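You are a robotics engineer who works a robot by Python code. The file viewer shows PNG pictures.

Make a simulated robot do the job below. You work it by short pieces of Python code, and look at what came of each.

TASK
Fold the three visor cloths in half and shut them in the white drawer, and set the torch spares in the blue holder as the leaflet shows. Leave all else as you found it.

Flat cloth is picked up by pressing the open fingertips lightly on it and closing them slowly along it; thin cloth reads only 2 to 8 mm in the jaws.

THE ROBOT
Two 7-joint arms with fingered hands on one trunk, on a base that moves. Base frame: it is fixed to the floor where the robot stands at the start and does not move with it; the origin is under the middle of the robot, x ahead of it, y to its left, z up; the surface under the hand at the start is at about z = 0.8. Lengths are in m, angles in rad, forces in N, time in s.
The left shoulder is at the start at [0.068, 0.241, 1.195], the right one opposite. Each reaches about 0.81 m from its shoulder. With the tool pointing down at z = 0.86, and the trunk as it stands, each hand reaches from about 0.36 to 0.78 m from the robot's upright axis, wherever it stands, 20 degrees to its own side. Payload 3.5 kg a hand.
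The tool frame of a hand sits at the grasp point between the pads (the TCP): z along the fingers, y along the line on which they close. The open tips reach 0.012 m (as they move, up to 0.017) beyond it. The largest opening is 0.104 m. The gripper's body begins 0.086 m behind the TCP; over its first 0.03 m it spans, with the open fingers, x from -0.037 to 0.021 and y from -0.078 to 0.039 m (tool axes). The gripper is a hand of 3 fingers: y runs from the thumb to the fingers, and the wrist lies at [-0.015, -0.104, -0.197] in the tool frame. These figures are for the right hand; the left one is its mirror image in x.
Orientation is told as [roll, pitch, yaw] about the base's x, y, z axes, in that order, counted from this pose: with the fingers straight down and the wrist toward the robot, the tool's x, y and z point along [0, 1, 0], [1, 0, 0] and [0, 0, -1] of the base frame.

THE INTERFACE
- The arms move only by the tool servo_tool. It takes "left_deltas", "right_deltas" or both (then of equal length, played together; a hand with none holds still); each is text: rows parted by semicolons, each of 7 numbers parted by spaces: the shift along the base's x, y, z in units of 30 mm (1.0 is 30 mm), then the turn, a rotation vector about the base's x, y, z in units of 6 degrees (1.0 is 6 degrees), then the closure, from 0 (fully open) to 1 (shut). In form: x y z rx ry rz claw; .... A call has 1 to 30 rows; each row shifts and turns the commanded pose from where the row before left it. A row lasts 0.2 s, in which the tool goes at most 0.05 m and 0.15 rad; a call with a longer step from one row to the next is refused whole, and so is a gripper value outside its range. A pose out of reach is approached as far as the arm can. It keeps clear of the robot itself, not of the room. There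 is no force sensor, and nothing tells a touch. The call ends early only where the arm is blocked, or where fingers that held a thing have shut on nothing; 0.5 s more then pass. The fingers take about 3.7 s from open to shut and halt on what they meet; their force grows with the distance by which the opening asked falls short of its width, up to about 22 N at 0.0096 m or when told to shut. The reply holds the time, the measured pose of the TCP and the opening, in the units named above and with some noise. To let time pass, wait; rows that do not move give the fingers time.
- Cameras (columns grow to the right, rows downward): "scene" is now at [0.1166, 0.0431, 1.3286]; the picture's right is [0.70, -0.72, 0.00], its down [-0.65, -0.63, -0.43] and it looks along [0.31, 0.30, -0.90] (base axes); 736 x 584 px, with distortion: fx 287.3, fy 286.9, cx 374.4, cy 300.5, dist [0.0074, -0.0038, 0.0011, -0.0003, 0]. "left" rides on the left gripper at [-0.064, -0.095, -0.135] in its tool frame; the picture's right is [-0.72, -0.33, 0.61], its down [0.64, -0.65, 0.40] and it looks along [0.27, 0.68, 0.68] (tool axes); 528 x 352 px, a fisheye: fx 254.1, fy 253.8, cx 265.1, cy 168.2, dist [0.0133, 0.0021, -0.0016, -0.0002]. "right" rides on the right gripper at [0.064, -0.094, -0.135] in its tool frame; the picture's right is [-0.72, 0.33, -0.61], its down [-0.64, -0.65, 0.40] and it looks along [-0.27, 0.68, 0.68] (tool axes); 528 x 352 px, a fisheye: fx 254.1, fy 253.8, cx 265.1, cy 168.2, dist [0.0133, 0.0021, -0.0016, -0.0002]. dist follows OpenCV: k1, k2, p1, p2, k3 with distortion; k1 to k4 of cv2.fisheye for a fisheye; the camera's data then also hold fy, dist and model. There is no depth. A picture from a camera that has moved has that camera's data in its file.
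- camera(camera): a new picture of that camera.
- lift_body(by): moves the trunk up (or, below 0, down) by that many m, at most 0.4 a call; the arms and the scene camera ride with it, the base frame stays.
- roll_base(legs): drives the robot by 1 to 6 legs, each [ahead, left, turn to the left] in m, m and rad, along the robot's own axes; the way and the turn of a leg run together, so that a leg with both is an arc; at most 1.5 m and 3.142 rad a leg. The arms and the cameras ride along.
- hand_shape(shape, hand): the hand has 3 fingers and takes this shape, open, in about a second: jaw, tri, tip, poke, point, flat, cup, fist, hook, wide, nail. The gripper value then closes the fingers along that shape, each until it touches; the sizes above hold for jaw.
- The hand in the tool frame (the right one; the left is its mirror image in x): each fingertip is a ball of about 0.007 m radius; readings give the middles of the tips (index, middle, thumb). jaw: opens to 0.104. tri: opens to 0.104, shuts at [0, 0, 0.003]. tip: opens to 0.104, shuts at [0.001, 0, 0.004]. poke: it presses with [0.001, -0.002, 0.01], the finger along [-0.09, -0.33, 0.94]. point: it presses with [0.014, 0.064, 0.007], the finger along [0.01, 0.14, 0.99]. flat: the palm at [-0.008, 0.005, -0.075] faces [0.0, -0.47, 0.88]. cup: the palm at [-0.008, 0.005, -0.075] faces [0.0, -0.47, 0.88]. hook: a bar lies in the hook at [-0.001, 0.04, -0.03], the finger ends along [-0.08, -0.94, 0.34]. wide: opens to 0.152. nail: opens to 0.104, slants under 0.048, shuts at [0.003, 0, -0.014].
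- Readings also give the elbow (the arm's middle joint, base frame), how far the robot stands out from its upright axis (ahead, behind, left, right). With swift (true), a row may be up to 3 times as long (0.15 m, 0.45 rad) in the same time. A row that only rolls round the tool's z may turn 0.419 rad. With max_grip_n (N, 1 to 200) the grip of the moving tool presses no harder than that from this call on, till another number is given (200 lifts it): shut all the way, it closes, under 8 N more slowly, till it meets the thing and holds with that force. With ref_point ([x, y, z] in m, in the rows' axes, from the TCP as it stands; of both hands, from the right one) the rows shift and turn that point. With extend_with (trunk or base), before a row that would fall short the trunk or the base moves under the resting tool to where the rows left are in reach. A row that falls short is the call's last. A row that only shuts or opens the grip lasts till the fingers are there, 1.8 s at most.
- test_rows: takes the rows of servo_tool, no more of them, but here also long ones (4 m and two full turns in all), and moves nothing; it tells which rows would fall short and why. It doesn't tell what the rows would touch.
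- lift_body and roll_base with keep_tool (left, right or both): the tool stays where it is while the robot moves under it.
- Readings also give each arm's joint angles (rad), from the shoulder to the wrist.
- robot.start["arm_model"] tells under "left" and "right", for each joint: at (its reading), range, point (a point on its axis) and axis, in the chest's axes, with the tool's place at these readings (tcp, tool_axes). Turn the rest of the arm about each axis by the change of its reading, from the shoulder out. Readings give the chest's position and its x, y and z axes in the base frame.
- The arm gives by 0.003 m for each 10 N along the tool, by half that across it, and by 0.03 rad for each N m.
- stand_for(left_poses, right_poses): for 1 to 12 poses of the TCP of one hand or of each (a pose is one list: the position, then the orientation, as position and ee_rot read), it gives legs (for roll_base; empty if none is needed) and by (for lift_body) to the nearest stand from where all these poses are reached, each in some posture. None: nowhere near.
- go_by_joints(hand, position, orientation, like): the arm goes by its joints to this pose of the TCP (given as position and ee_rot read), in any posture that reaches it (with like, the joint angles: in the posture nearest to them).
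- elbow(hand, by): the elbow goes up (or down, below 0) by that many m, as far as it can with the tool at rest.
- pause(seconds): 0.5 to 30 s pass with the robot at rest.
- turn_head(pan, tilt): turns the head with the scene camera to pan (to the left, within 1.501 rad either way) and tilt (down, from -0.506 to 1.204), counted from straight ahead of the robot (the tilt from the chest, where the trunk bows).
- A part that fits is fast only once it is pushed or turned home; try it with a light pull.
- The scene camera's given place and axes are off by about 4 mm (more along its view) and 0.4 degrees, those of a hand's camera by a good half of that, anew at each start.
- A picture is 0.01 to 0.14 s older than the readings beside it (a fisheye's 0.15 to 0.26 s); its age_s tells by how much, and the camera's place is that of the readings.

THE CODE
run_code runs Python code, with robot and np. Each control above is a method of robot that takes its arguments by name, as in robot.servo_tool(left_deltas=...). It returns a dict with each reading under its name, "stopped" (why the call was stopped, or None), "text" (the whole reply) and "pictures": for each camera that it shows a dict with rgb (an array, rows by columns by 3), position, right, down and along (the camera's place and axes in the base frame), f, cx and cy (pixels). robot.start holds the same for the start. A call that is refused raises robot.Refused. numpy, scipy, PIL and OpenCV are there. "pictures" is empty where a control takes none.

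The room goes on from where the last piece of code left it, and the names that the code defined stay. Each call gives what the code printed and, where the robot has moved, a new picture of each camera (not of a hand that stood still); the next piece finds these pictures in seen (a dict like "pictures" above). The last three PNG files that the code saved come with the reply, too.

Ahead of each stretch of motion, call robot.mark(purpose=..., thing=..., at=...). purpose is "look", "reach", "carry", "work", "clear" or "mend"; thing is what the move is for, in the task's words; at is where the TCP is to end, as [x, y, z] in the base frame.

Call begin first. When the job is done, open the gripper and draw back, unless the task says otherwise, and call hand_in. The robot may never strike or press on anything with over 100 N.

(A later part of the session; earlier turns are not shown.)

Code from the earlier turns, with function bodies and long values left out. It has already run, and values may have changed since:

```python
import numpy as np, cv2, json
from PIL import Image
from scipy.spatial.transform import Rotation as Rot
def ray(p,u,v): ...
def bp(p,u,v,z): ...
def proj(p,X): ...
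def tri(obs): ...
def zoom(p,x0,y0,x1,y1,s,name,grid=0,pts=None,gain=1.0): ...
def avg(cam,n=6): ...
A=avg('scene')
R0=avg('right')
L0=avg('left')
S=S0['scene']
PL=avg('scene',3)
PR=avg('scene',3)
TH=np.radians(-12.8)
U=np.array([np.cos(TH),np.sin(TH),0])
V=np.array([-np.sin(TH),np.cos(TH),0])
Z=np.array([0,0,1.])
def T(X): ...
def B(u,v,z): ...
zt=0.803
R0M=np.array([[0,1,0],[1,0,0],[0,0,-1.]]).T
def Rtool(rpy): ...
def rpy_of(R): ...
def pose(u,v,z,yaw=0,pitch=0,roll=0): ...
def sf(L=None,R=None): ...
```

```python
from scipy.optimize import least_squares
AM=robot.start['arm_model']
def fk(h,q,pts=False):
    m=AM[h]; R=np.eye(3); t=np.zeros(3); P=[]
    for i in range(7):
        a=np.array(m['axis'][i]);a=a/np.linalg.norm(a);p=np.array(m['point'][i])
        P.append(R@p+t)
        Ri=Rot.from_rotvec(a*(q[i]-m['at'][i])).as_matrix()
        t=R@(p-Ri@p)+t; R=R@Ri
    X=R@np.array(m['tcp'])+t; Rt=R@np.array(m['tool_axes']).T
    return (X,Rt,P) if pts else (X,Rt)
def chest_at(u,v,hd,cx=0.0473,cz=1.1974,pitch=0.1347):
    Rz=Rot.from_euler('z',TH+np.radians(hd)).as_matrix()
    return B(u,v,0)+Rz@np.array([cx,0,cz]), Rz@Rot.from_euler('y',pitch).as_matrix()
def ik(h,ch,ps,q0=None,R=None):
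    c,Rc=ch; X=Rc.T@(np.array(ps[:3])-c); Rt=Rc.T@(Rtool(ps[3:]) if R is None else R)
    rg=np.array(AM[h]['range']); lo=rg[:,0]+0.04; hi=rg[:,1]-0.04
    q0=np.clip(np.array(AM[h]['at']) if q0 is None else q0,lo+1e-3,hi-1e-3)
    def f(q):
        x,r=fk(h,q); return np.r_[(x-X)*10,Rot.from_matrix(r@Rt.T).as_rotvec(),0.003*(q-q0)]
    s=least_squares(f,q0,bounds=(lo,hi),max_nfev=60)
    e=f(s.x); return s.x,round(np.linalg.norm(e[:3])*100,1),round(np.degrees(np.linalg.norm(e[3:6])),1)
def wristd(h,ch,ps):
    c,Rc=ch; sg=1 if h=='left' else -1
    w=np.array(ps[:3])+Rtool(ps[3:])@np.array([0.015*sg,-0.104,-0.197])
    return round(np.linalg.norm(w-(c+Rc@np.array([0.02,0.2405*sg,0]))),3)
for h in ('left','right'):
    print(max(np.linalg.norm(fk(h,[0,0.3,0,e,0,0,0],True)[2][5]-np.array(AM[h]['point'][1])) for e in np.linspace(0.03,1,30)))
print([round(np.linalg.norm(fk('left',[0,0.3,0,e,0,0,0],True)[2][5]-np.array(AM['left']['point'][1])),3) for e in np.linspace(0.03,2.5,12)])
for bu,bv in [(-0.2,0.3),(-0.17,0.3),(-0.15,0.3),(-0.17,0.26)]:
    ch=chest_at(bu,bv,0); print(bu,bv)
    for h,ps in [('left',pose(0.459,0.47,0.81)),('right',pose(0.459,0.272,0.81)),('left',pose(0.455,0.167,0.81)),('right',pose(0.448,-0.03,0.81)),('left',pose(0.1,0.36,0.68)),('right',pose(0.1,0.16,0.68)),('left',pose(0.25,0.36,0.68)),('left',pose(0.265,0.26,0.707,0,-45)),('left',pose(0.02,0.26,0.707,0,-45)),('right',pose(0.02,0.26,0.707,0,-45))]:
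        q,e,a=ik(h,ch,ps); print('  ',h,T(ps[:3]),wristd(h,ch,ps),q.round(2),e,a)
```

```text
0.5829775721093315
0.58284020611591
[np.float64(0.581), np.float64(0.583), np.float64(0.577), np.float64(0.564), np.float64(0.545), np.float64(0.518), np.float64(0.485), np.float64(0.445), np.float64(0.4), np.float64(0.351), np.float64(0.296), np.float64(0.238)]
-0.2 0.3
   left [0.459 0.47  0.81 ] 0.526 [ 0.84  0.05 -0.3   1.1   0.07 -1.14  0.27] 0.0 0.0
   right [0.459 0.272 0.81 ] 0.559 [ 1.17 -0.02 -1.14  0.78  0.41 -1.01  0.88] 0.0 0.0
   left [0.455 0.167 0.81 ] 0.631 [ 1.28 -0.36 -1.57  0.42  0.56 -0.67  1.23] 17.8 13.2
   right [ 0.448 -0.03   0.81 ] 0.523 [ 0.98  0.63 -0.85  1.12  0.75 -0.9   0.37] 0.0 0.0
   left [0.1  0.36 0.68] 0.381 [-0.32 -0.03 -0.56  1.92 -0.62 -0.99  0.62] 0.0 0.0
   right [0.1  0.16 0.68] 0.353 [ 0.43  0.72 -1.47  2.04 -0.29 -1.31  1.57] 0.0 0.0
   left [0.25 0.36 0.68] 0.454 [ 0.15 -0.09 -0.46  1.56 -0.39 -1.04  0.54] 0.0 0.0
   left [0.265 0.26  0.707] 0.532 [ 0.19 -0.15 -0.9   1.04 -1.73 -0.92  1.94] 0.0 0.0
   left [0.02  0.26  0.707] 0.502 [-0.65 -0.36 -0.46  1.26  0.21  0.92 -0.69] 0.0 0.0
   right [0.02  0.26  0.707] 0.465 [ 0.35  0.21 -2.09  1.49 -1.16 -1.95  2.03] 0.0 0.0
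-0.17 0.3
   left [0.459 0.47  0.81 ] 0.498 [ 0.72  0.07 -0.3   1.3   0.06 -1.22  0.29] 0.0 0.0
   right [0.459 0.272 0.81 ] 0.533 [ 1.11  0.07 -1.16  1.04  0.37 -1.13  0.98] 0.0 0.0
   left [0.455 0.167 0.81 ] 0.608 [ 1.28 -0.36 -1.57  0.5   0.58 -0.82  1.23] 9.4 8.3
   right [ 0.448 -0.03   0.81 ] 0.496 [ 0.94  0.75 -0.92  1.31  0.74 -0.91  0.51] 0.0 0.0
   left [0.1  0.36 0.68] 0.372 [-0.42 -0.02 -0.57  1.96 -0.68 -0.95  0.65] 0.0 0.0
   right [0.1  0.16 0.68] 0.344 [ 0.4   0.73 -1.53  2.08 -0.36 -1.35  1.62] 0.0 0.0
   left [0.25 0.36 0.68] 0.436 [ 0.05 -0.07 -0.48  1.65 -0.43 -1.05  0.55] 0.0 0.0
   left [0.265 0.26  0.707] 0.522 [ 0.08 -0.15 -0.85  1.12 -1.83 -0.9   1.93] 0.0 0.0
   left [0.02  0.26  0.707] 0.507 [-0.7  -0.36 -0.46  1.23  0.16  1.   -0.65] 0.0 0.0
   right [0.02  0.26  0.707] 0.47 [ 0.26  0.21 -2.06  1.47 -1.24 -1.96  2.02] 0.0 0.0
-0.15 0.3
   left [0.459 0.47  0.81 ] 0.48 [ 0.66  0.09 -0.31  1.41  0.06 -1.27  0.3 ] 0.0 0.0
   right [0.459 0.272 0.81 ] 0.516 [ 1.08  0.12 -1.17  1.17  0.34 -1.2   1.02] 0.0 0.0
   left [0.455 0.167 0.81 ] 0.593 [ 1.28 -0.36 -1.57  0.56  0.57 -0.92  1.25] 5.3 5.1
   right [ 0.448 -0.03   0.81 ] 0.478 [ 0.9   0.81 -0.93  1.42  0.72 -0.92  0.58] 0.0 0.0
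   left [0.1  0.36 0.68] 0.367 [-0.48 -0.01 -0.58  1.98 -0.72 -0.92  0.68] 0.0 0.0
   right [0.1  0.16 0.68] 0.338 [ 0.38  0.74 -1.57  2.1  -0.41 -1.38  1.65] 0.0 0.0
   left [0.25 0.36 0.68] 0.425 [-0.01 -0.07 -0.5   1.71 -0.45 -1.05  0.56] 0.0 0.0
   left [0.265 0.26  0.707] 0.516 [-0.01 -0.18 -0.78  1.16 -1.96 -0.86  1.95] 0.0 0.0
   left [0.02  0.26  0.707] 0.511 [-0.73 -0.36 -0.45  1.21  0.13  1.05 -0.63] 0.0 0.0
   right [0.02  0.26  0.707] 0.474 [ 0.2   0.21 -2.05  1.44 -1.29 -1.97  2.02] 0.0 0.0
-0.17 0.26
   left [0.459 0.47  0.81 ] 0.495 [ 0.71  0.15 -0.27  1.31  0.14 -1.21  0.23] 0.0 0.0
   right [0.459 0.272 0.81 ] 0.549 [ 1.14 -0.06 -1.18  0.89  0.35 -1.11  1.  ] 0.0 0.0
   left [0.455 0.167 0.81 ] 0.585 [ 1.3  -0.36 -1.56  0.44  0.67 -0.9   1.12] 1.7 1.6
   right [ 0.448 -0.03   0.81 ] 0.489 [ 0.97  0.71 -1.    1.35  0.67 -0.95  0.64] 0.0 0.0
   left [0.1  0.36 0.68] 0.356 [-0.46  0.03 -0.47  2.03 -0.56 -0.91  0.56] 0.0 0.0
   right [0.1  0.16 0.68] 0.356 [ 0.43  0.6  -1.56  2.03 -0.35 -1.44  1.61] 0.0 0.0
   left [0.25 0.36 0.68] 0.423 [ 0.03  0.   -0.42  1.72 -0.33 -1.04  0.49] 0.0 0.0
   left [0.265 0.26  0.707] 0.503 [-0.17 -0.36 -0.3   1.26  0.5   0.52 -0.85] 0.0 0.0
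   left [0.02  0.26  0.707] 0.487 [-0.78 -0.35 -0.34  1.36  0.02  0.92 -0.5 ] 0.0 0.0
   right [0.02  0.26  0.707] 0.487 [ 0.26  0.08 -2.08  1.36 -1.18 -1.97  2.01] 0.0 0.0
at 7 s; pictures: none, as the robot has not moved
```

```python
ST={}; TIPS={'left':[], 'right':[]}
def upd(r):
    for k,v in r.items():
        if k not in('pictures',): ST[k]=v
    for h in('left','right'):
        if h+'_fingertips' in r: TIPS[h].append((r[h+'_shape'],r[h+'_width'],r[h+'_fingertips']))
    return r
def brief(r=None,hands=('left','right')):
    r=r or ST
    s='t=%.1f stopped=%s '%(r['t'],r['stopped'])
    for h in hands:
        e=np.array(r[h+'_ee_rot']); 
        s+='\n  %s uvz=%s rpy=%s w=%.4f q=%s'%(h,T(r[h+'_position']),np.degrees(e-[0,0,TH]).round(1),r[h+'_width'],r[h+'_joint angles'])
    print(s)
def base_to(u,v,hd=0,**kw):
    x,y,th=ST['robot x, y, heading']
    d=B(u,v,0)[:2]-[x,y]; c,s=np.cos(th),np.sin(th); d=np.array([c*d[0]+s*d[1],-s*d[0]+c*d[1]])
    w=TH+np.radians(hd)-th
    if abs(w)>1e-3:
        M=np.array([[np.sin(w),-(1-np.cos(w))],[1-np.cos(w),np.sin(w)]])/w; d=np.linalg.solve(M,d)
    r=upd(robot.roll_base(legs=[[float(d[0]),float(d[1]),float(w)]],**kw))
    x,y,th=r['robot x, y, heading']; print('base',T([x,y,0]),np.degrees(th-TH).round(2),r['stopped'])
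    return r
upd(robot.start)
robot.mark(purpose="reach", thing="white drawer", at=list(B(0.265,0.257,0.707)))
upd(robot.turn_head(pan=0,tilt=0.8))
r=base_to(-0.2,0.15,0)
print(r['text'])
```

```text
base [-0.207   0.1503  0.    ] 0.31 None
t: 10.7
left_position: [0.2266, 0.4343, 0.8391]
left_ee_rot: [0.0, 0.0, -0.222]
left_width: 0.1035
left_shape: jaw
left_fingertips: [[-0.0067, 0.0578, 0.0031], [0.0114, 0.0585, 0.004], [0.0008, -0.0594, 0.0018]]
left_joint angles: [-0.435, 0.663, 0.211, 2.484, 0.442, -1.25, 0.421]
left_elbow: [-0.103, 0.619, 0.983]
right_position: [0.369, 0.001, 0.9082]
right_ee_rot: [0.0, 0.0, -0.222]
right_width: 0.1037
right_shape: jaw
right_fingertips: [[0.006, 0.0576, 0.003], [-0.0109, 0.059, 0.0039], [-0.0001, -0.0589, 0.002]]
right_joint angles: [1.114, 0.342, -1.086, 1.681, 0.452, -1.541, 1.047]
right_elbow: [0.076, -0.188, 1.043]
trunk travel left (down, up): [-0.291, 0.463]
robot x, y, heading: [-0.1686, 0.1924, -0.218]
stands out: [0.64, 0.24, 0.5, 0.39]
chest position: [-0.1179, 0.1813, 1.1975]
chest axes: [[0.9666, -0.2184, -0.1341], [0.2203, 0.9754, -0.0003], [0.1309, -0.0293, 0.991]]
head pan, tilt: [0.002, 0.799]
at 11 s; pictures: scene, right, left
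```

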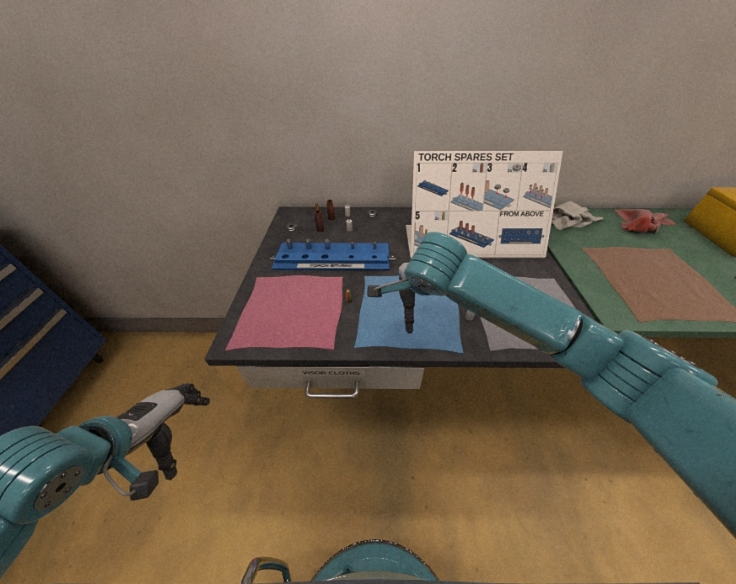

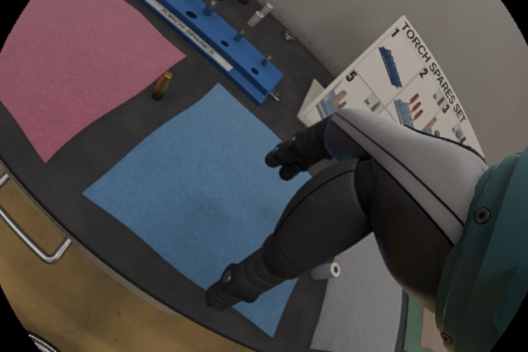

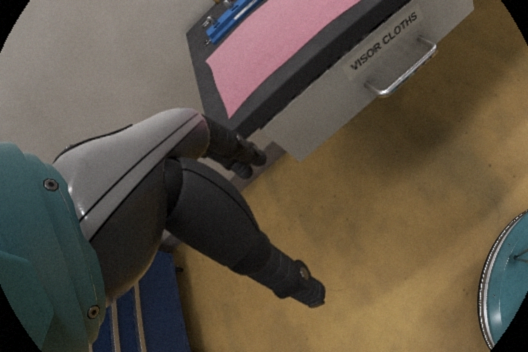

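```python
A2=avg('scene',10); R2=avg('right'); L2=avg('left')
zoom(A2,405,145,570,265,8,'a.png')
zoom(A2,200,190,480,410,5,'b.png',grid=20,gain=1.3)
zoom(R2,0,0,528,352,2.5,'c.png',grid=20,gain=1.4)
```

```text
at 11 s; pictures: a.png, b.png, c.png
```

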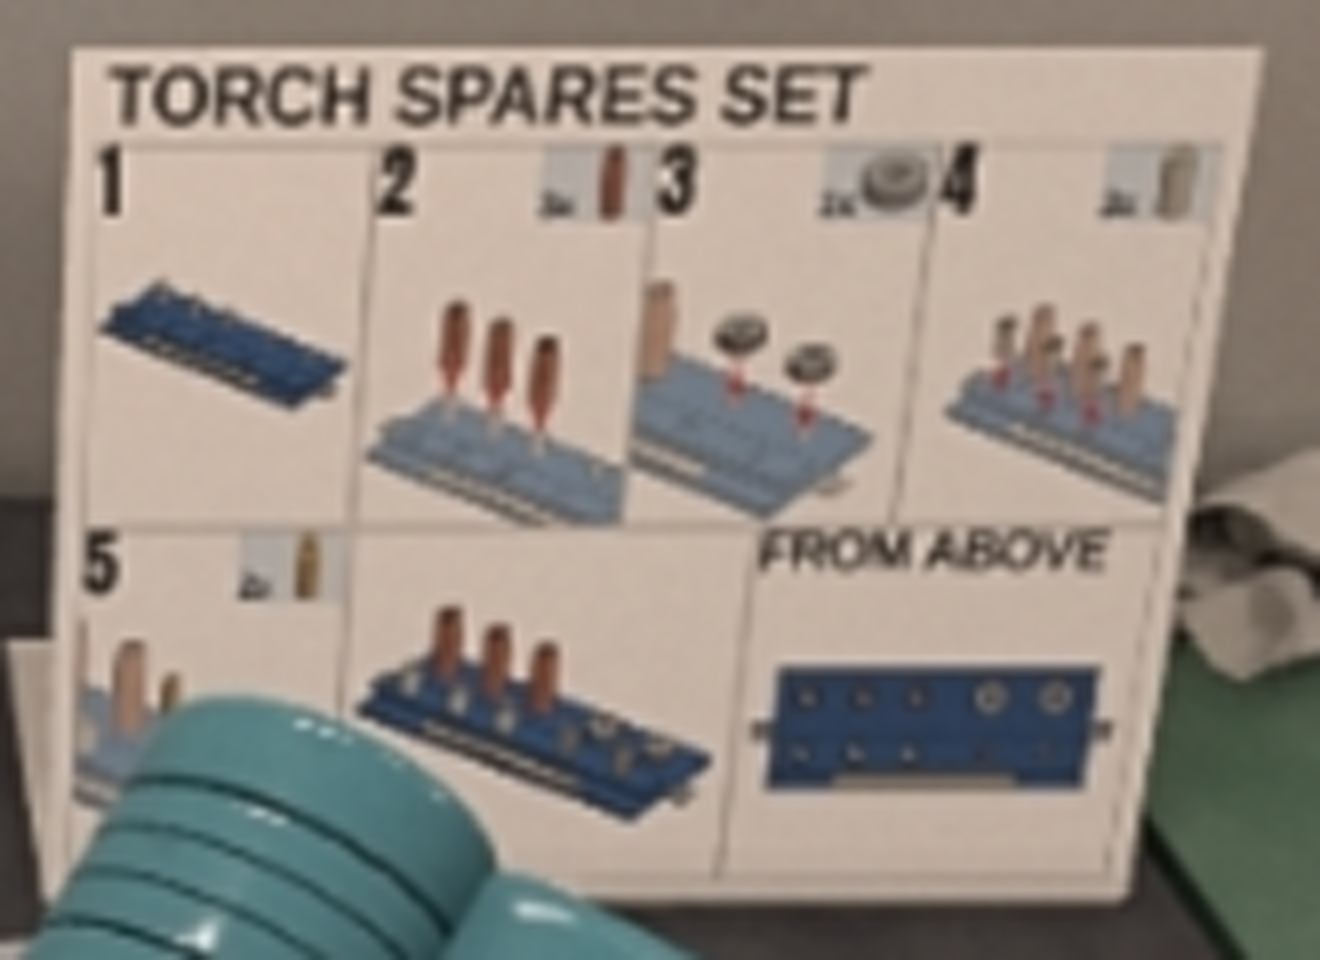

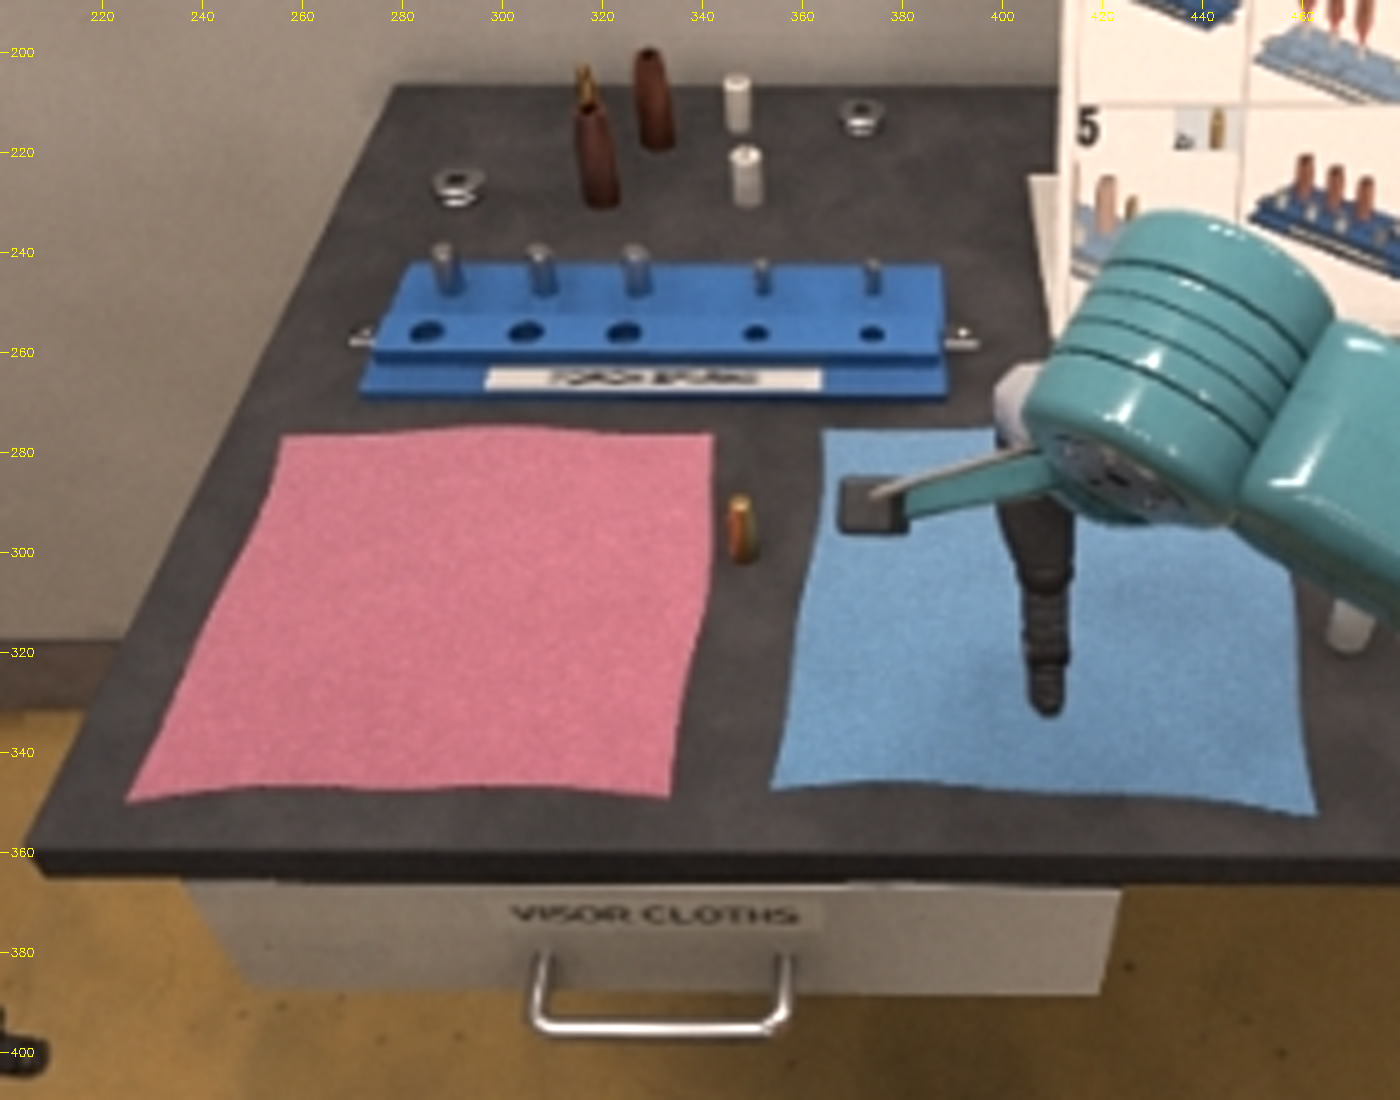

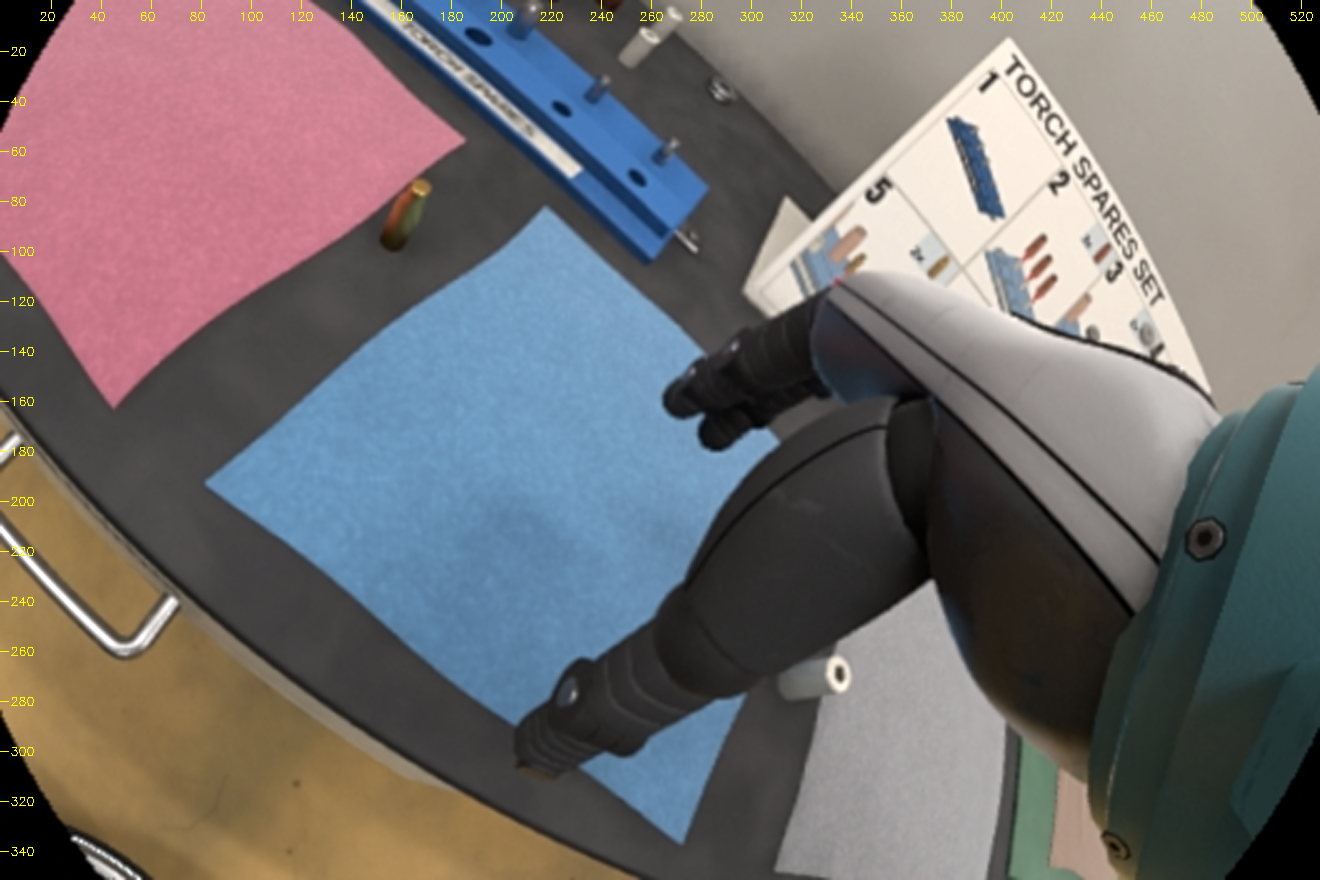

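```python
zoom(L2,170,0,490,200,4,'a.png',grid=20,gain=1.2)
zoom(A2,470,130,620,380,4,'b.png',grid=20,gain=1.2)
```

```text
at 11 s; pictures: a.png, b.png
```

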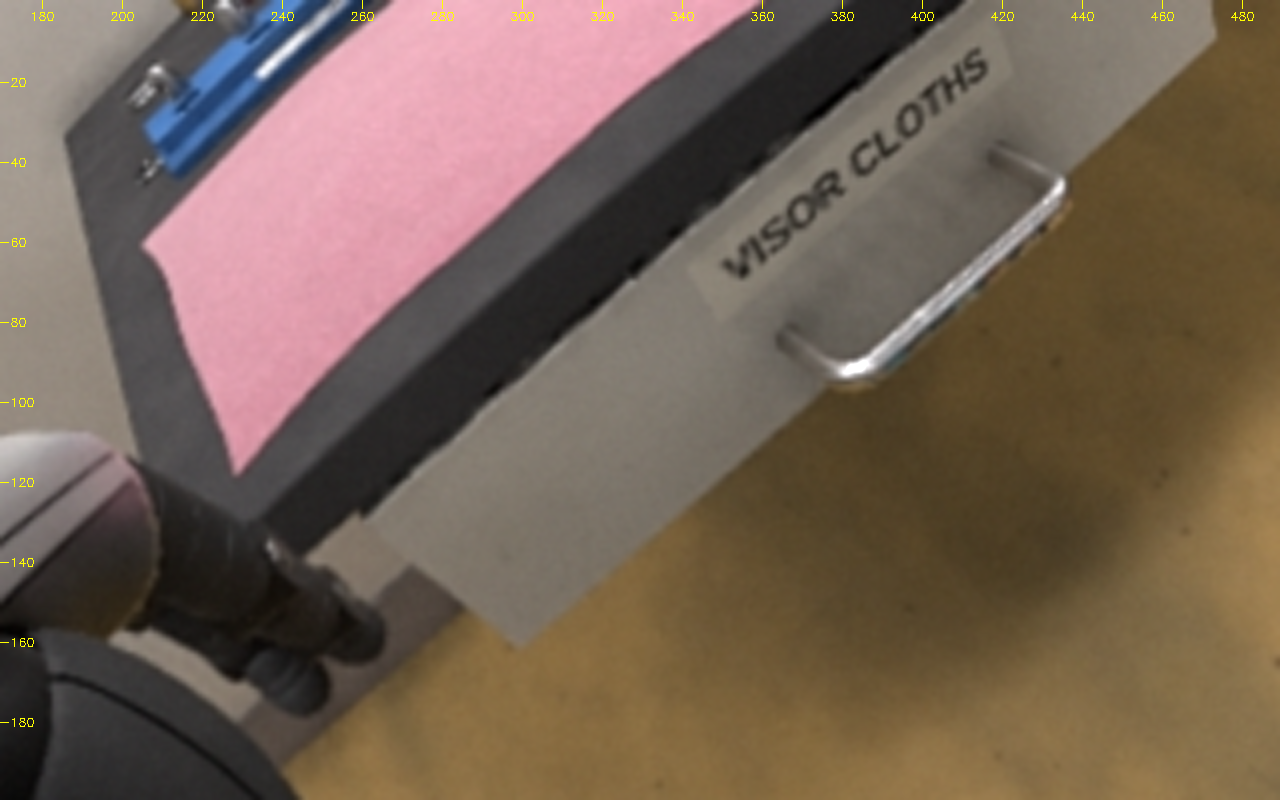

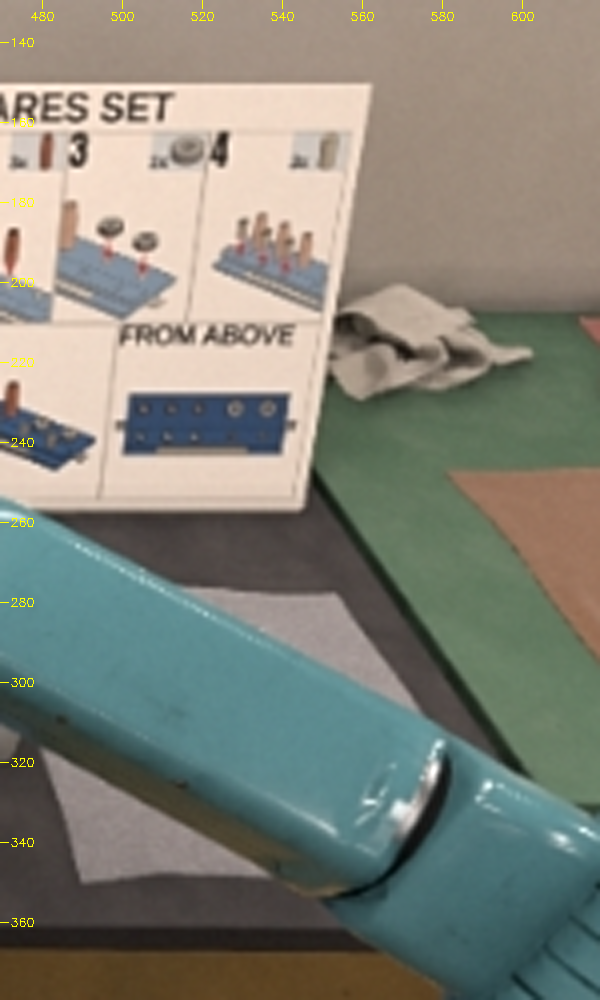

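```python
PICS={'S':('scene',S),'A':('scene',A),'A2':('scene',A2),'R0':('right',R0),'R2':('right',R2),'L0':('left',L0),'L2':('left',L2)}
OBS=[]
def add(pic,x0,y0,s,sig=0.5,**pts):
    for n,(X,Y) in pts.items(): OBS.append((pic,n,(X+0.5)/s+x0-0.5,(Y+0.5)/s+y0-0.5,sig))
add('A2',200,190,5,pFL=(281,436),pFR=(714,434),pNR=(670,798),pNL=(125,802),bFL=(822,429),bNL=(771,790),bNR=(1317,816),h1=(427,332),h2=(526,332),h3=(624,333),h4=(756,333),h5=(872,334),hFR=(941,265),tFL=(393,85),dBL=(250,990),dBR=(1100,994),labR=(822,390),labL=(484,390),dTR=(1122,890))
add('A2',405,145,8,lTL=(72,47),lTR=(1265,47))
add('A2',470,130,4,gNL=(81,883),gFR=(336,593))
add('A',400,150,5,lTL=(185,73),lTR=(1220,170))
add('A',240,190,6,h1=(211,471),h2=(335,492),h3=(462,513),h4=(635,543),h5=(791,569),tFL=(314,90),labR=(708,640),labL=(263,563))
add('A',160,270,4,pFL=(316,74),pFR=(681,134),pNR=(516,518),bFL=(780,147),bFR=(1187,237),bNR=(1127,684),bNL=(609,530),dBR=(918,752),dTR=(924,703))
add('A',430,300,4,gNL=(191,583),gNR=(821,737))
add('S',340,90,3,pFL=(292,247),pFR=(498,440),pNR=(232,601),bFL=(564,498),bFR=(840,788),bNR=(529,999),bNL=(278,650),gNL=(622,1100),h1=(418,244),h2=(468,288),h3=(521,336),h4=(597,403),h5=(670,468),tFL=(605,63),dBR=(347,914),hFR=(789,466),labR=(597,473),labL=(413,302))
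add('R0',0,0,2.5,pFR=(243,254),bFL=(326,360),bFR=(682,800),gFL=(748,842),h2=(268,37),h3=(316,103),h4=(397,211),h5=(484,323),hFR=(631,335),lTL=(1103,143),labR=(383,318),labL=(192,45))
add('R2',0,0,2.5,pFR=(466,141),pNR=(114,409),bFL=(546,205),bNL=(204,483),bNR=(683,845),gNL=(775,871),h3=(478,36),h4=(561,108),h5=(637,177),hFR=(709,187),lTL=(1009,37),labR=(573,178))
add('L0',0,0,2.5,pFL=(522,208),pNR=(1036,195),bNL=(1127,129),h1=(571,89),h2=(629,41),dBL=(731,598))
add('L2',170,0,4,pFL=(141,243),pNL=(236,476),dBL=(519,649),dBR=(1216,36),tFL=(65,136))
CAL={c:np.zeros(6) for c in('scene','left','right')}
def cor(p,cam,x=None):
    x=CAL[cam] if x is None else x
    M=np.stack([p['right'],p['down'],p['along']],1)
    u_,_,vt=np.linalg.svd(M); M=u_@vt
    M2=M@Rot.from_rotvec(x[:3]).as_matrix()
    q=dict(p); q['position']=np.array(p['position'])+M@x[3:]; q['right'],q['down'],q['along']=M2.T
    return q
PRI=[]  # extra constraints: functions of point dict
def ba(verbose=True):
    names=sorted({o[1] for o in OBS if sum(1 for k in OBS if k[1]==o[1])>=2})
    obs=[o for o in OBS if o[1] in names]
    X0=np.array([tri([(cor(PICS[o[0]][1],PICS[o[0]][0]),o[2],o[3]) for o in obs if o[1]==n])[0] for n in names])
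    cams=['scene','left','right']; pics=sorted({o[0] for o in obs})
    sg={'scene':np.r_[[0.006]*3,0.003,0.003,0.005],'left':np.r_[[0.004]*3,0.002,0.002,0.003],'right':np.r_[[0.004]*3,0.002,0.002,0.003]}
    sp=np.r_[[0.001]*3,[0.0004]*3]
    idx={k:[i for i,o in enumerate(obs) if o[0]==k] for k in pics}
    n0=18+6*len(pics)
    def f(x):
        P=x[n0:].reshape(-1,3); res=np.zeros((len(obs),2))
        for j,k in enumerate(pics):
            cam,p=PICS[k]; q=cor(p,cam,x[6*cams.index(cam):][:6]+x[18+6*j:24+6*j])
            ii=idx[k]; uv=proj(q,P[[names.index(obs[i][1]) for i in ii]])
            res[ii]=(uv-np.array([obs[i][2:4] for i in ii]))/np.array([obs[i][4] for i in ii])[:,None]
        d=dict(zip(names,P))
        ex=[np.atleast_1d(g(d)) for g in PRI]
        return np.concatenate([res.ravel(),x[:18]/np.concatenate([sg[c] for c in cams]),x[18:n0]/np.tile(sp,len(pics))]+ex)
    x0=np.r_[np.concatenate([CAL[c] for c in cams]),np.zeros(6*len(pics)),X0.ravel()]
    s=least_squares(f,x0,loss='soft_l1',f_scale=2.0,x_scale=0.002,max_nfev=30)
    for i,c in enumerate(cams): CAL[c]=s.x[6*i:6*i+6].copy()
    res=f(s.x)[:2*len(obs)].reshape(-1,2)
    cov=np.linalg.inv(s.jac.T@s.jac); sd=np.sqrt(np.diag(cov))
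    P=dict(zip(names,s.x[n0:].reshape(-1,3)))
    if verbose:
        for i,c in enumerate(cams): print(c,np.degrees(CAL[c][:3]).round(2),(CAL[c][3:]*1000).round(1),'sd',np.degrees(sd[6*i:6*i+3]).round(2),(sd[6*i+3:6*i+6]*1000).round(1))
        print('rms',np.sqrt((res**2).mean()),[(o[0],o[1],r.round(1)) for o,r in zip(obs,res) if np.abs(r).max()>2])
        for i,n in enumerate(names): print(n,T(P[n]),(sd[n0+3*i:n0+3*i+3]*1000).round(1))
    return P
P=ba()
```

```text
scene [-0.27  0.19  0.26] [-1.6  1.7 -5.4] sd [0.14 0.11 0.12] [1.4 1.7 1.9]
left [-0.18 -0.1  -0.12] [-1.2  0.8  1.2] sd [0.19 0.17 0.17] [1.5 1.4 1.7]
right [-0.1   0.1   0.17] [-0.2 -0.6  3.9] sd [0.15 0.17 0.14] [1.3 1.2 1.9]
rms 0.34715272987605955 []
bFL [0.5816 0.1811 0.8013] [1.9 1.3 2.7]
bFR [ 0.565  -0.0682  0.8022] [1.8 1.8 2.8]
bNL [0.3294 0.1995 0.8006] [1.3 1.1 2.4]
bNR [ 0.3128 -0.0494  0.8034] [1.2 1.5 2.7]
dBL [0.3047 0.4767 0.6594] [2.  1.6 3.3]
dBR [0.2982 0.0359 0.662 ] [1.4 1.4 3.2]
dTR [0.2949 0.037  0.7689] [1.9 1.5 4.8]
gNL [ 0.3182 -0.1117  0.8047] [1.3 1.7 2.7]
h1 [0.6487 0.4224 0.8216] [3.4 1.6 2.9]
h2 [0.6486 0.3633 0.8211] [2.3 1.5 2.5]
h3 [0.6474 0.3028 0.8215] [2.4 1.5 2.7]
h4 [0.6467 0.2231 0.8214] [2.4 1.4 2.8]
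h5 [0.6451 0.1528 0.8222] [2.5 1.3 3. ]
hFR [0.7302 0.1078 0.8122] [4.1 1.7 3.8]
lTL [0.8161 0.039  1.0649] [3.2 2.  2.3]
lTR [ 0.8174 -0.3826  1.0643] [17.  16.5  8.3]
labL [0.6115 0.3833 0.8095] [2.3 1.7 2.8]
labR [0.613  0.1823 0.8075] [2.1 1.3 2.8]
pFL [0.5758 0.4946 0.8021] [2.8 1.7 2.7]
pFR [0.5783 0.2455 0.8006] [1.9 1.3 2.6]
pNL [0.3241 0.496  0.8005] [2.9 1.5 2.9]
pNR [0.3252 0.2458 0.8009] [1.3 1.1 2.4]
tFL [1.0003 0.5281 0.7978] [6.7 2.4 4.1]
at 11 s; pictures: none, as the robot has not moved
```

```python
def C(k): return cor(PICS[k][1],PICS[k][0])
def zc(x0,y0,s,X,Y): return ((X+0.5)/s+x0-0.5,(Y+0.5)/s+y0-0.5)
# handle bar as a line: points on its axis in several pictures
lines=[('A2',zc(200,190,5,580,1028)),('A2',zc(200,190,5,740,1029)),('L2',zc(170,0,4,900,340)),('L2',zc(170,0,4,1020,235)),('L0',zc(0,0,2.5,1060,500)),('L0',zc(0,0,2.5,1180,433)),('A',zc(160,270,4,440,699)),('A',zc(160,270,4,560,730)),('R2',zc(0,0,2.5,30,562)),('R2',zc(0,0,2.5,90,627))]
def fl(x):
    p0=B(x[0],0.257,x[1]); d=V+0.013*U; out=[]
    for k,uv in lines:
        c=C(k); r_=ray(c,*uv); n=np.cross(r_,d); n/=np.linalg.norm(n); out.append((p0-c['position'])@n*1000)
    return out
s=least_squares(fl,[0.265,0.707]); print(s.x,np.round(s.fun,1)); HB=s.x
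for k,uv in [('A2',zc(200,190,5,27,848)),('A2',zc(200,190,5,1390,856)),('A2',zc(470,130,4,500,931)),('A',zc(430,300,4,953,832))]: print(T(bp(C(k),*uv,0.8)))
CMD={}
def sync(hs=('left','right')):
    for h in hs:
        c=CMD[h][2] if h in CMD else 0.0
        CMD[h]=(np.array(ST[h+'_position'],float),Rtool(ST[h+'_ee_rot']),c)
sync()
def clo(w): return float(np.clip(1-w/0.104,0,1))
def RT(yaw=0,pitch=0,roll=0): return Rtool([np.radians(roll),np.radians(pitch),TH+np.radians(yaw)])
from scipy.interpolate import PchipInterpolator
def path(h,wps,start=None):
    """wps: list of (n_rows, pos(base) or None, R or None, closure or None); smooth through the points"""
    p,R,c=start or CMD[h]; R_0=R
    ts=[0];Ps=[p];Rs=[np.zeros(3)];Cs=[c]
    for n,p1,R1,c1 in wps:
        p=p if p1 is None else np.array(p1,float); R=R if R1 is None else R1; c=c if c1 is None else c1
        ts.append(ts[-1]+n);Ps.append(p);Rs.append(Rot.from_matrix(R@R_0.T).as_rotvec());Cs.append(c)
    M=np.stack([U,V,Z]); Y=np.c_[np.array(Ps)@M.T,np.array(Rs)]
    from scipy.interpolate import CubicHermiteSpline
    d=PchipInterpolator(ts,Y).derivative()(ts)
    sl0=(Y[1]-Y[0])/(ts[1]-ts[0]); sl1=(Y[-1]-Y[-2])/(ts[-1]-ts[-2])
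    d[0]=0.6*sl0; d[-1]=0.5*sl1
    f=CubicHermiteSpline(ts,Y,d); out=[]
    for t in range(1,ts[-1]+1):
        y=f(t); out.append((y[:3]@M,Rot.from_rotvec(y[3:]).as_matrix()@R_0,float(np.interp(t,ts,Cs))))
    return out
def rows(h,seq,start=None):
    p,R,c=start or CMD[h]; out=[]
    for p1,R1,c1 in seq:
        d=(p1-p)/0.03; w=np.degrees(Rot.from_matrix(R1@R.T).as_rotvec())/6
        out.append(' '.join('%.4f'%x for x in np.r_[d,w,c1])); p,R=p1,R1
    return '; '.join(out)
def pad(seqs):
    n=max(len(s) for s in seqs.values())
    return {h:s+[s[-1]]*(n-len(s)) for h,s in seqs.items()}
def test(**seqs):
    seqs=pad(seqs); n=len(list(seqs.values())[0]); k=int(np.ceil(n/30))
    seqs={h:s[::-1][::k][::-1] for h,s in seqs.items()}
    try:
        r=robot.test_rows(**{h+'_deltas':rows(h,s) for h,s in seqs.items()}); print('TEST:',r['text'][:900])
    except robot.Refused as e: print('TEST refused',e)
def go(left=None,right=None,quiet=False,**kw):
    seqs=pad({h:s for h,s in(('left',left),('right',right)) if s}); n=len(list(seqs.values())[0])
    for i in range(0,n,30):
        part={h:s[i:i+30] for h,s in seqs.items()}
        r=upd(robot.servo_tool(**{h+'_deltas':rows(h,s) for h,s in part.items()},**kw))
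        for h,s in part.items(): CMD[h]=s[-1]
        if r['stopped']:
            print('STOPPED',r['text']); sync(list(seqs)); break
    if not quiet:
        brief(r,list(seqs))
        for h in seqs: print('  err',h,(T(np.array(r[h+'_position'])-CMD[h][0])*1000).round(1),np.degrees(Rot.from_matrix(Rtool(r[h+'_ee_rot'])@CMD[h][1].T).as_rotvec()).round(2))
    return r
Rh=RT(-0.75,-35); zh=Rh[:,2]
G=B(HB[0],0.262,HB[1])+0.006*zh
sq=path('left',[(9,B(0.19,0.30,0.79),RT(0,-25),clo(0.045)),(5,G-0.045*zh,Rh,clo(0.028))])
s2=path('left',[(5,G,None,None)],sq[-1]); s3=path('left',[(10,G-0.26*(U-0.013*V),None,None)],s2[-1])
test(left=sq+s2+s3)
```

```text
[0.25967925 0.70194403] [-0.6 -0.8  0.3  0.7  0.1  0.4 -0.3 -0.7 -0.1  1. ]
[0.2998 0.5308 0.8   ]
[ 0.2933 -0.0782  0.8   ]
[ 0.2892 -0.3363  0.8   ]
[ 0.2925 -0.4016  0.8   ]
TEST: left hand would fall short: row 28, 29 (row 28: the arm would meet the robot's body; short by 0.01 m and 0.0 rad; no clear posture reaches the last pose from here; it does with the base 0.1 m ahead and 0.0 to the left; it does with the tool turned by [0.07, 0.262, 0.0] rad about the base axes; with extend_with the robot looks for a place from which the rows are in reach)
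left fingertips at the last pose, as now bent (base frame): [[0.108, 0.24, 0.728], [0.113, 0.257, 0.728], [0.016, 0.269, 0.662]]
at 11 s; pictures: scene
```

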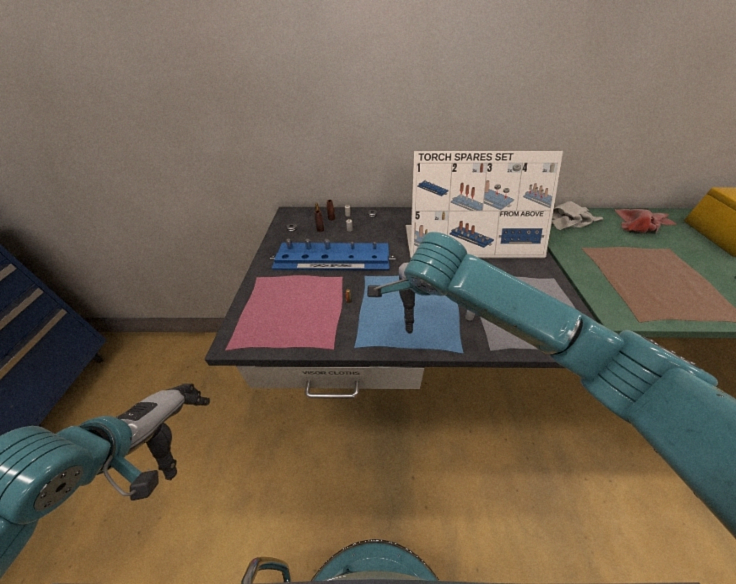

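```python
robot.mark(purpose="reach", thing="white drawer handle", at=list(G))
r=go(left=sq)
print(r['left_fingertips'])
L3=avg('left',4); c=cor(L3,'left')
pts=proj(c,[B(HB[0]+0.013*(v-0.257),v,HB[1]) for v in np.arange(0.2,0.32,0.01)])
Rt=Rtool(ST['left_ee_rot']); tp=proj(c,[np.array(ST['left_position'])+Rt@np.array(t) for t in ST['left_fingertips']])
zoom(L3,100,0,528,352,3,'a.png',pts=np.r_[pts,tp],gain=1.2)
```

```text
t=13.9 stopped=None 
  left uvz=[0.2368 0.2616 0.7338] rpy=[  0.2 -34.8  -0.6] w=0.0281 q=[-0.127, 0.169, -0.557, 1.759, -1.176, -0.588, 1.304]
  err left [-0.5 -0.7 -0.1] [0.23 0.17 0.27]
[[-0.0066, 0.0192, 0.0041], [0.0113, 0.0214, 0.0045], [0.0004, -0.0204, 0.0027]]
at 14 s; pictures: scene, left, a.png
```

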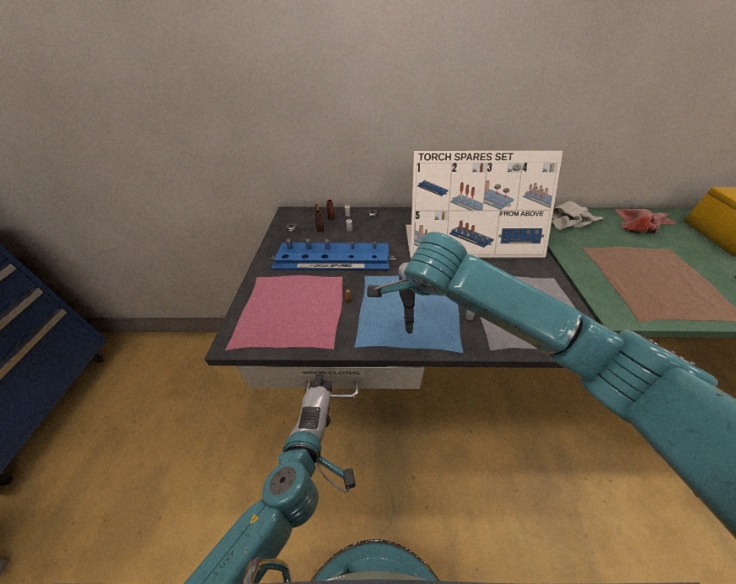

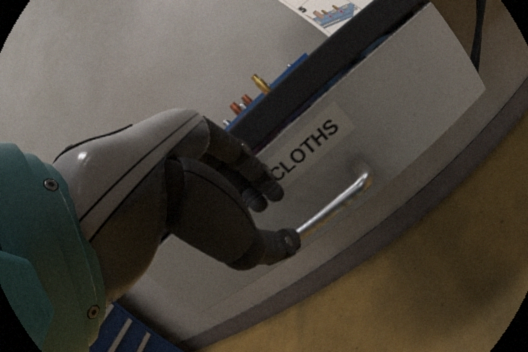

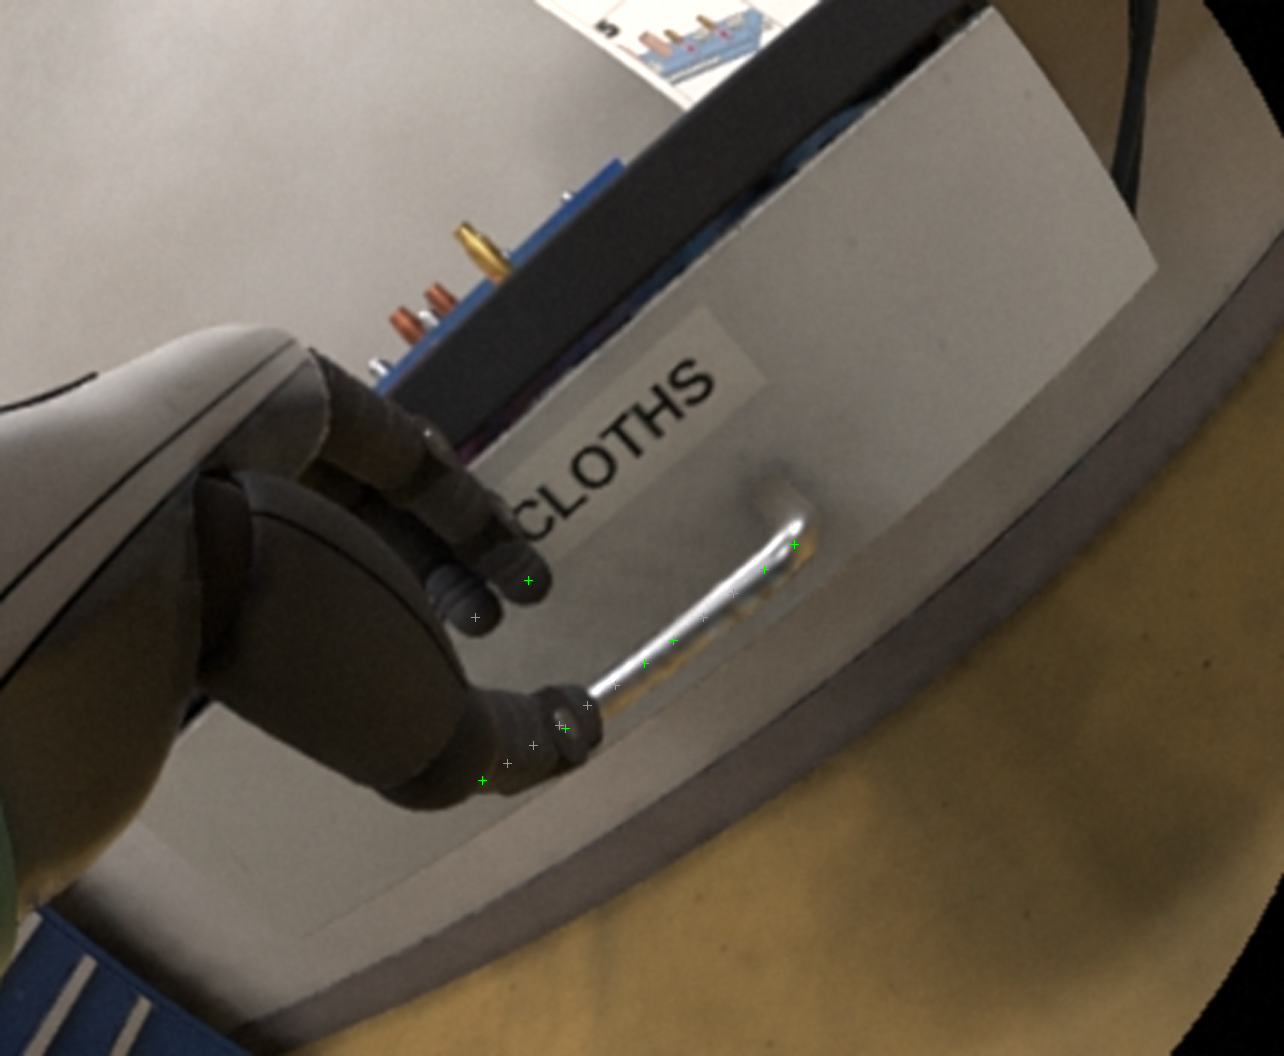

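```python
go(left=path('left',[(4,G,None,None)])+[(G,Rh,1.0)])
DU=U-0.013*V
robot.mark(purpose="work", thing="white drawer", at=list(G-0.19*DU))
bar=B(HB[0],0.262,HB[1]); Rh2=RT(-0.75,-24)
if 0.003<ST['left_width']<0.02:
    go(left=path('left',[(3,G-0.025*DU,Rh,1.0),(9,bar-0.19*DU+0.006*Rh2[:,2],Rh2,1.0)]))
print(ST['left_fingertips'])
```

```text
t=16.6 stopped=None 
  left uvz=[0.2631 0.2617 0.6937] rpy=[  0.3 -34.5  -0.7] w=0.0005 q=[0.026, 0.204, -0.656, 1.525, -1.274, -0.62, 1.557]
  err left [-0.1 -0.3 -3.3] [0.35 0.44 0.19]
[[-0.0049, 0.006, 0.0038], [0.0114, 0.0038, 0.0031], [0.0, -0.0071, 0.002]]
at 17 s; pictures: scene, left
```

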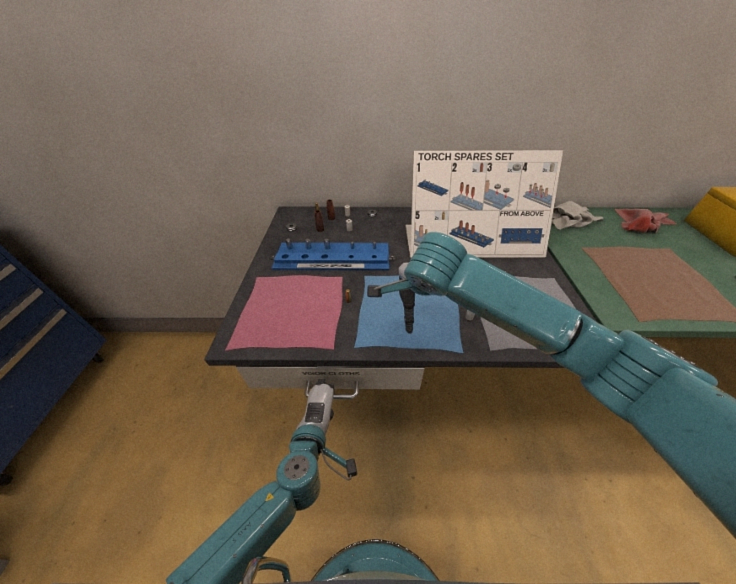

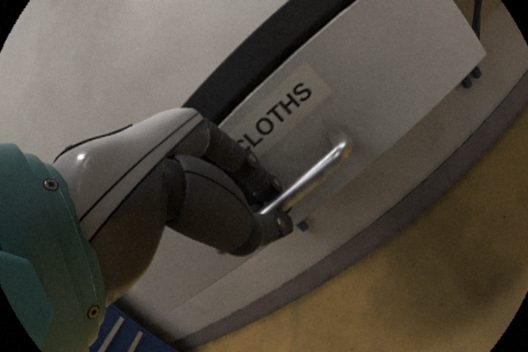

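```python
go(left=path('left',[(3,G-0.025*DU+0.003*zh,Rh,1.0),(9,bar-0.19*DU+0.010*Rh2[:,2],Rh2,1.0)]))
print(ST['left_fingertips'])
```

```text
t=19.6 stopped=None 
  left uvz=[0.0744 0.2643 0.6908] rpy=[ -0.1 -24.1  -0.5] w=0.0005 q=[-0.431, 0.335, -0.724, 1.899, -1.307, -0.766, 1.491]
  err left [ 0.7 -0.2 -2. ] [-0.13 -0.09  0.21]
[[-0.0053, 0.0054, 0.0038], [0.0099, 0.003, 0.0029], [0.0001, -0.0062, 0.0014]]
at 20 s; pictures: scene, left
```

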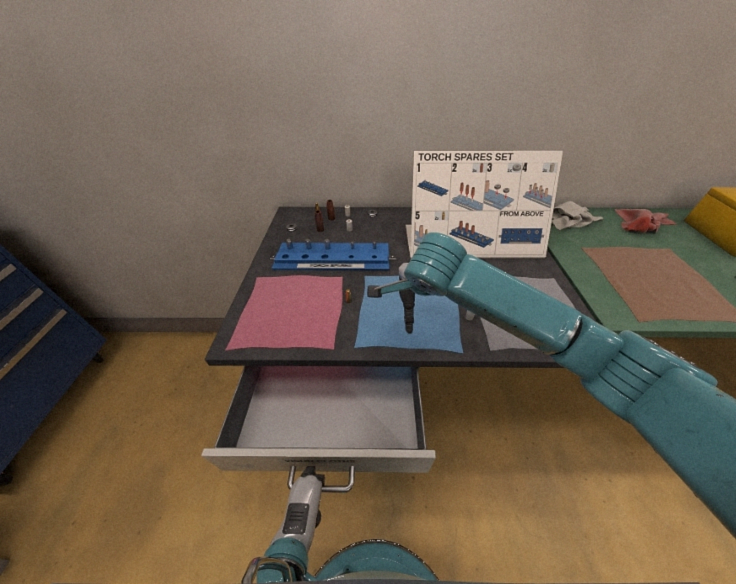

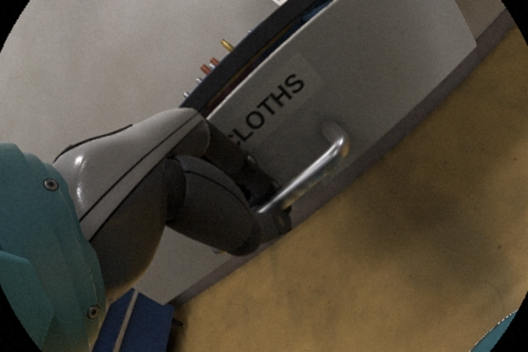

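```python
A3=avg('scene',6); c=cor(A3,'scene')
zoom(A3,190,345,450,510,5,'a.png',grid=20,gain=1.5)
Rh3=RT(-0.75,-15)
sq=path('left',[(8,bar-0.28*DU+0.010*Rh3[:,2],Rh3,1.0)])
test(left=sq)
```

```text
TEST: left hand would fall short: row 8 (row 8: the arm would meet the robot's body; short by 0.008 m and 0.017 rad; the last pose is in reach with the trunk moved by 0.05 m; with extend_with the robot looks for a place from which the rows are in reach)
left fingertips at the last pose, as now bent (base frame): [[0.046, 0.256, 0.69], [0.047, 0.272, 0.691], [0.036, 0.264, 0.69]]
at 20 s; pictures: scene, a.png
```

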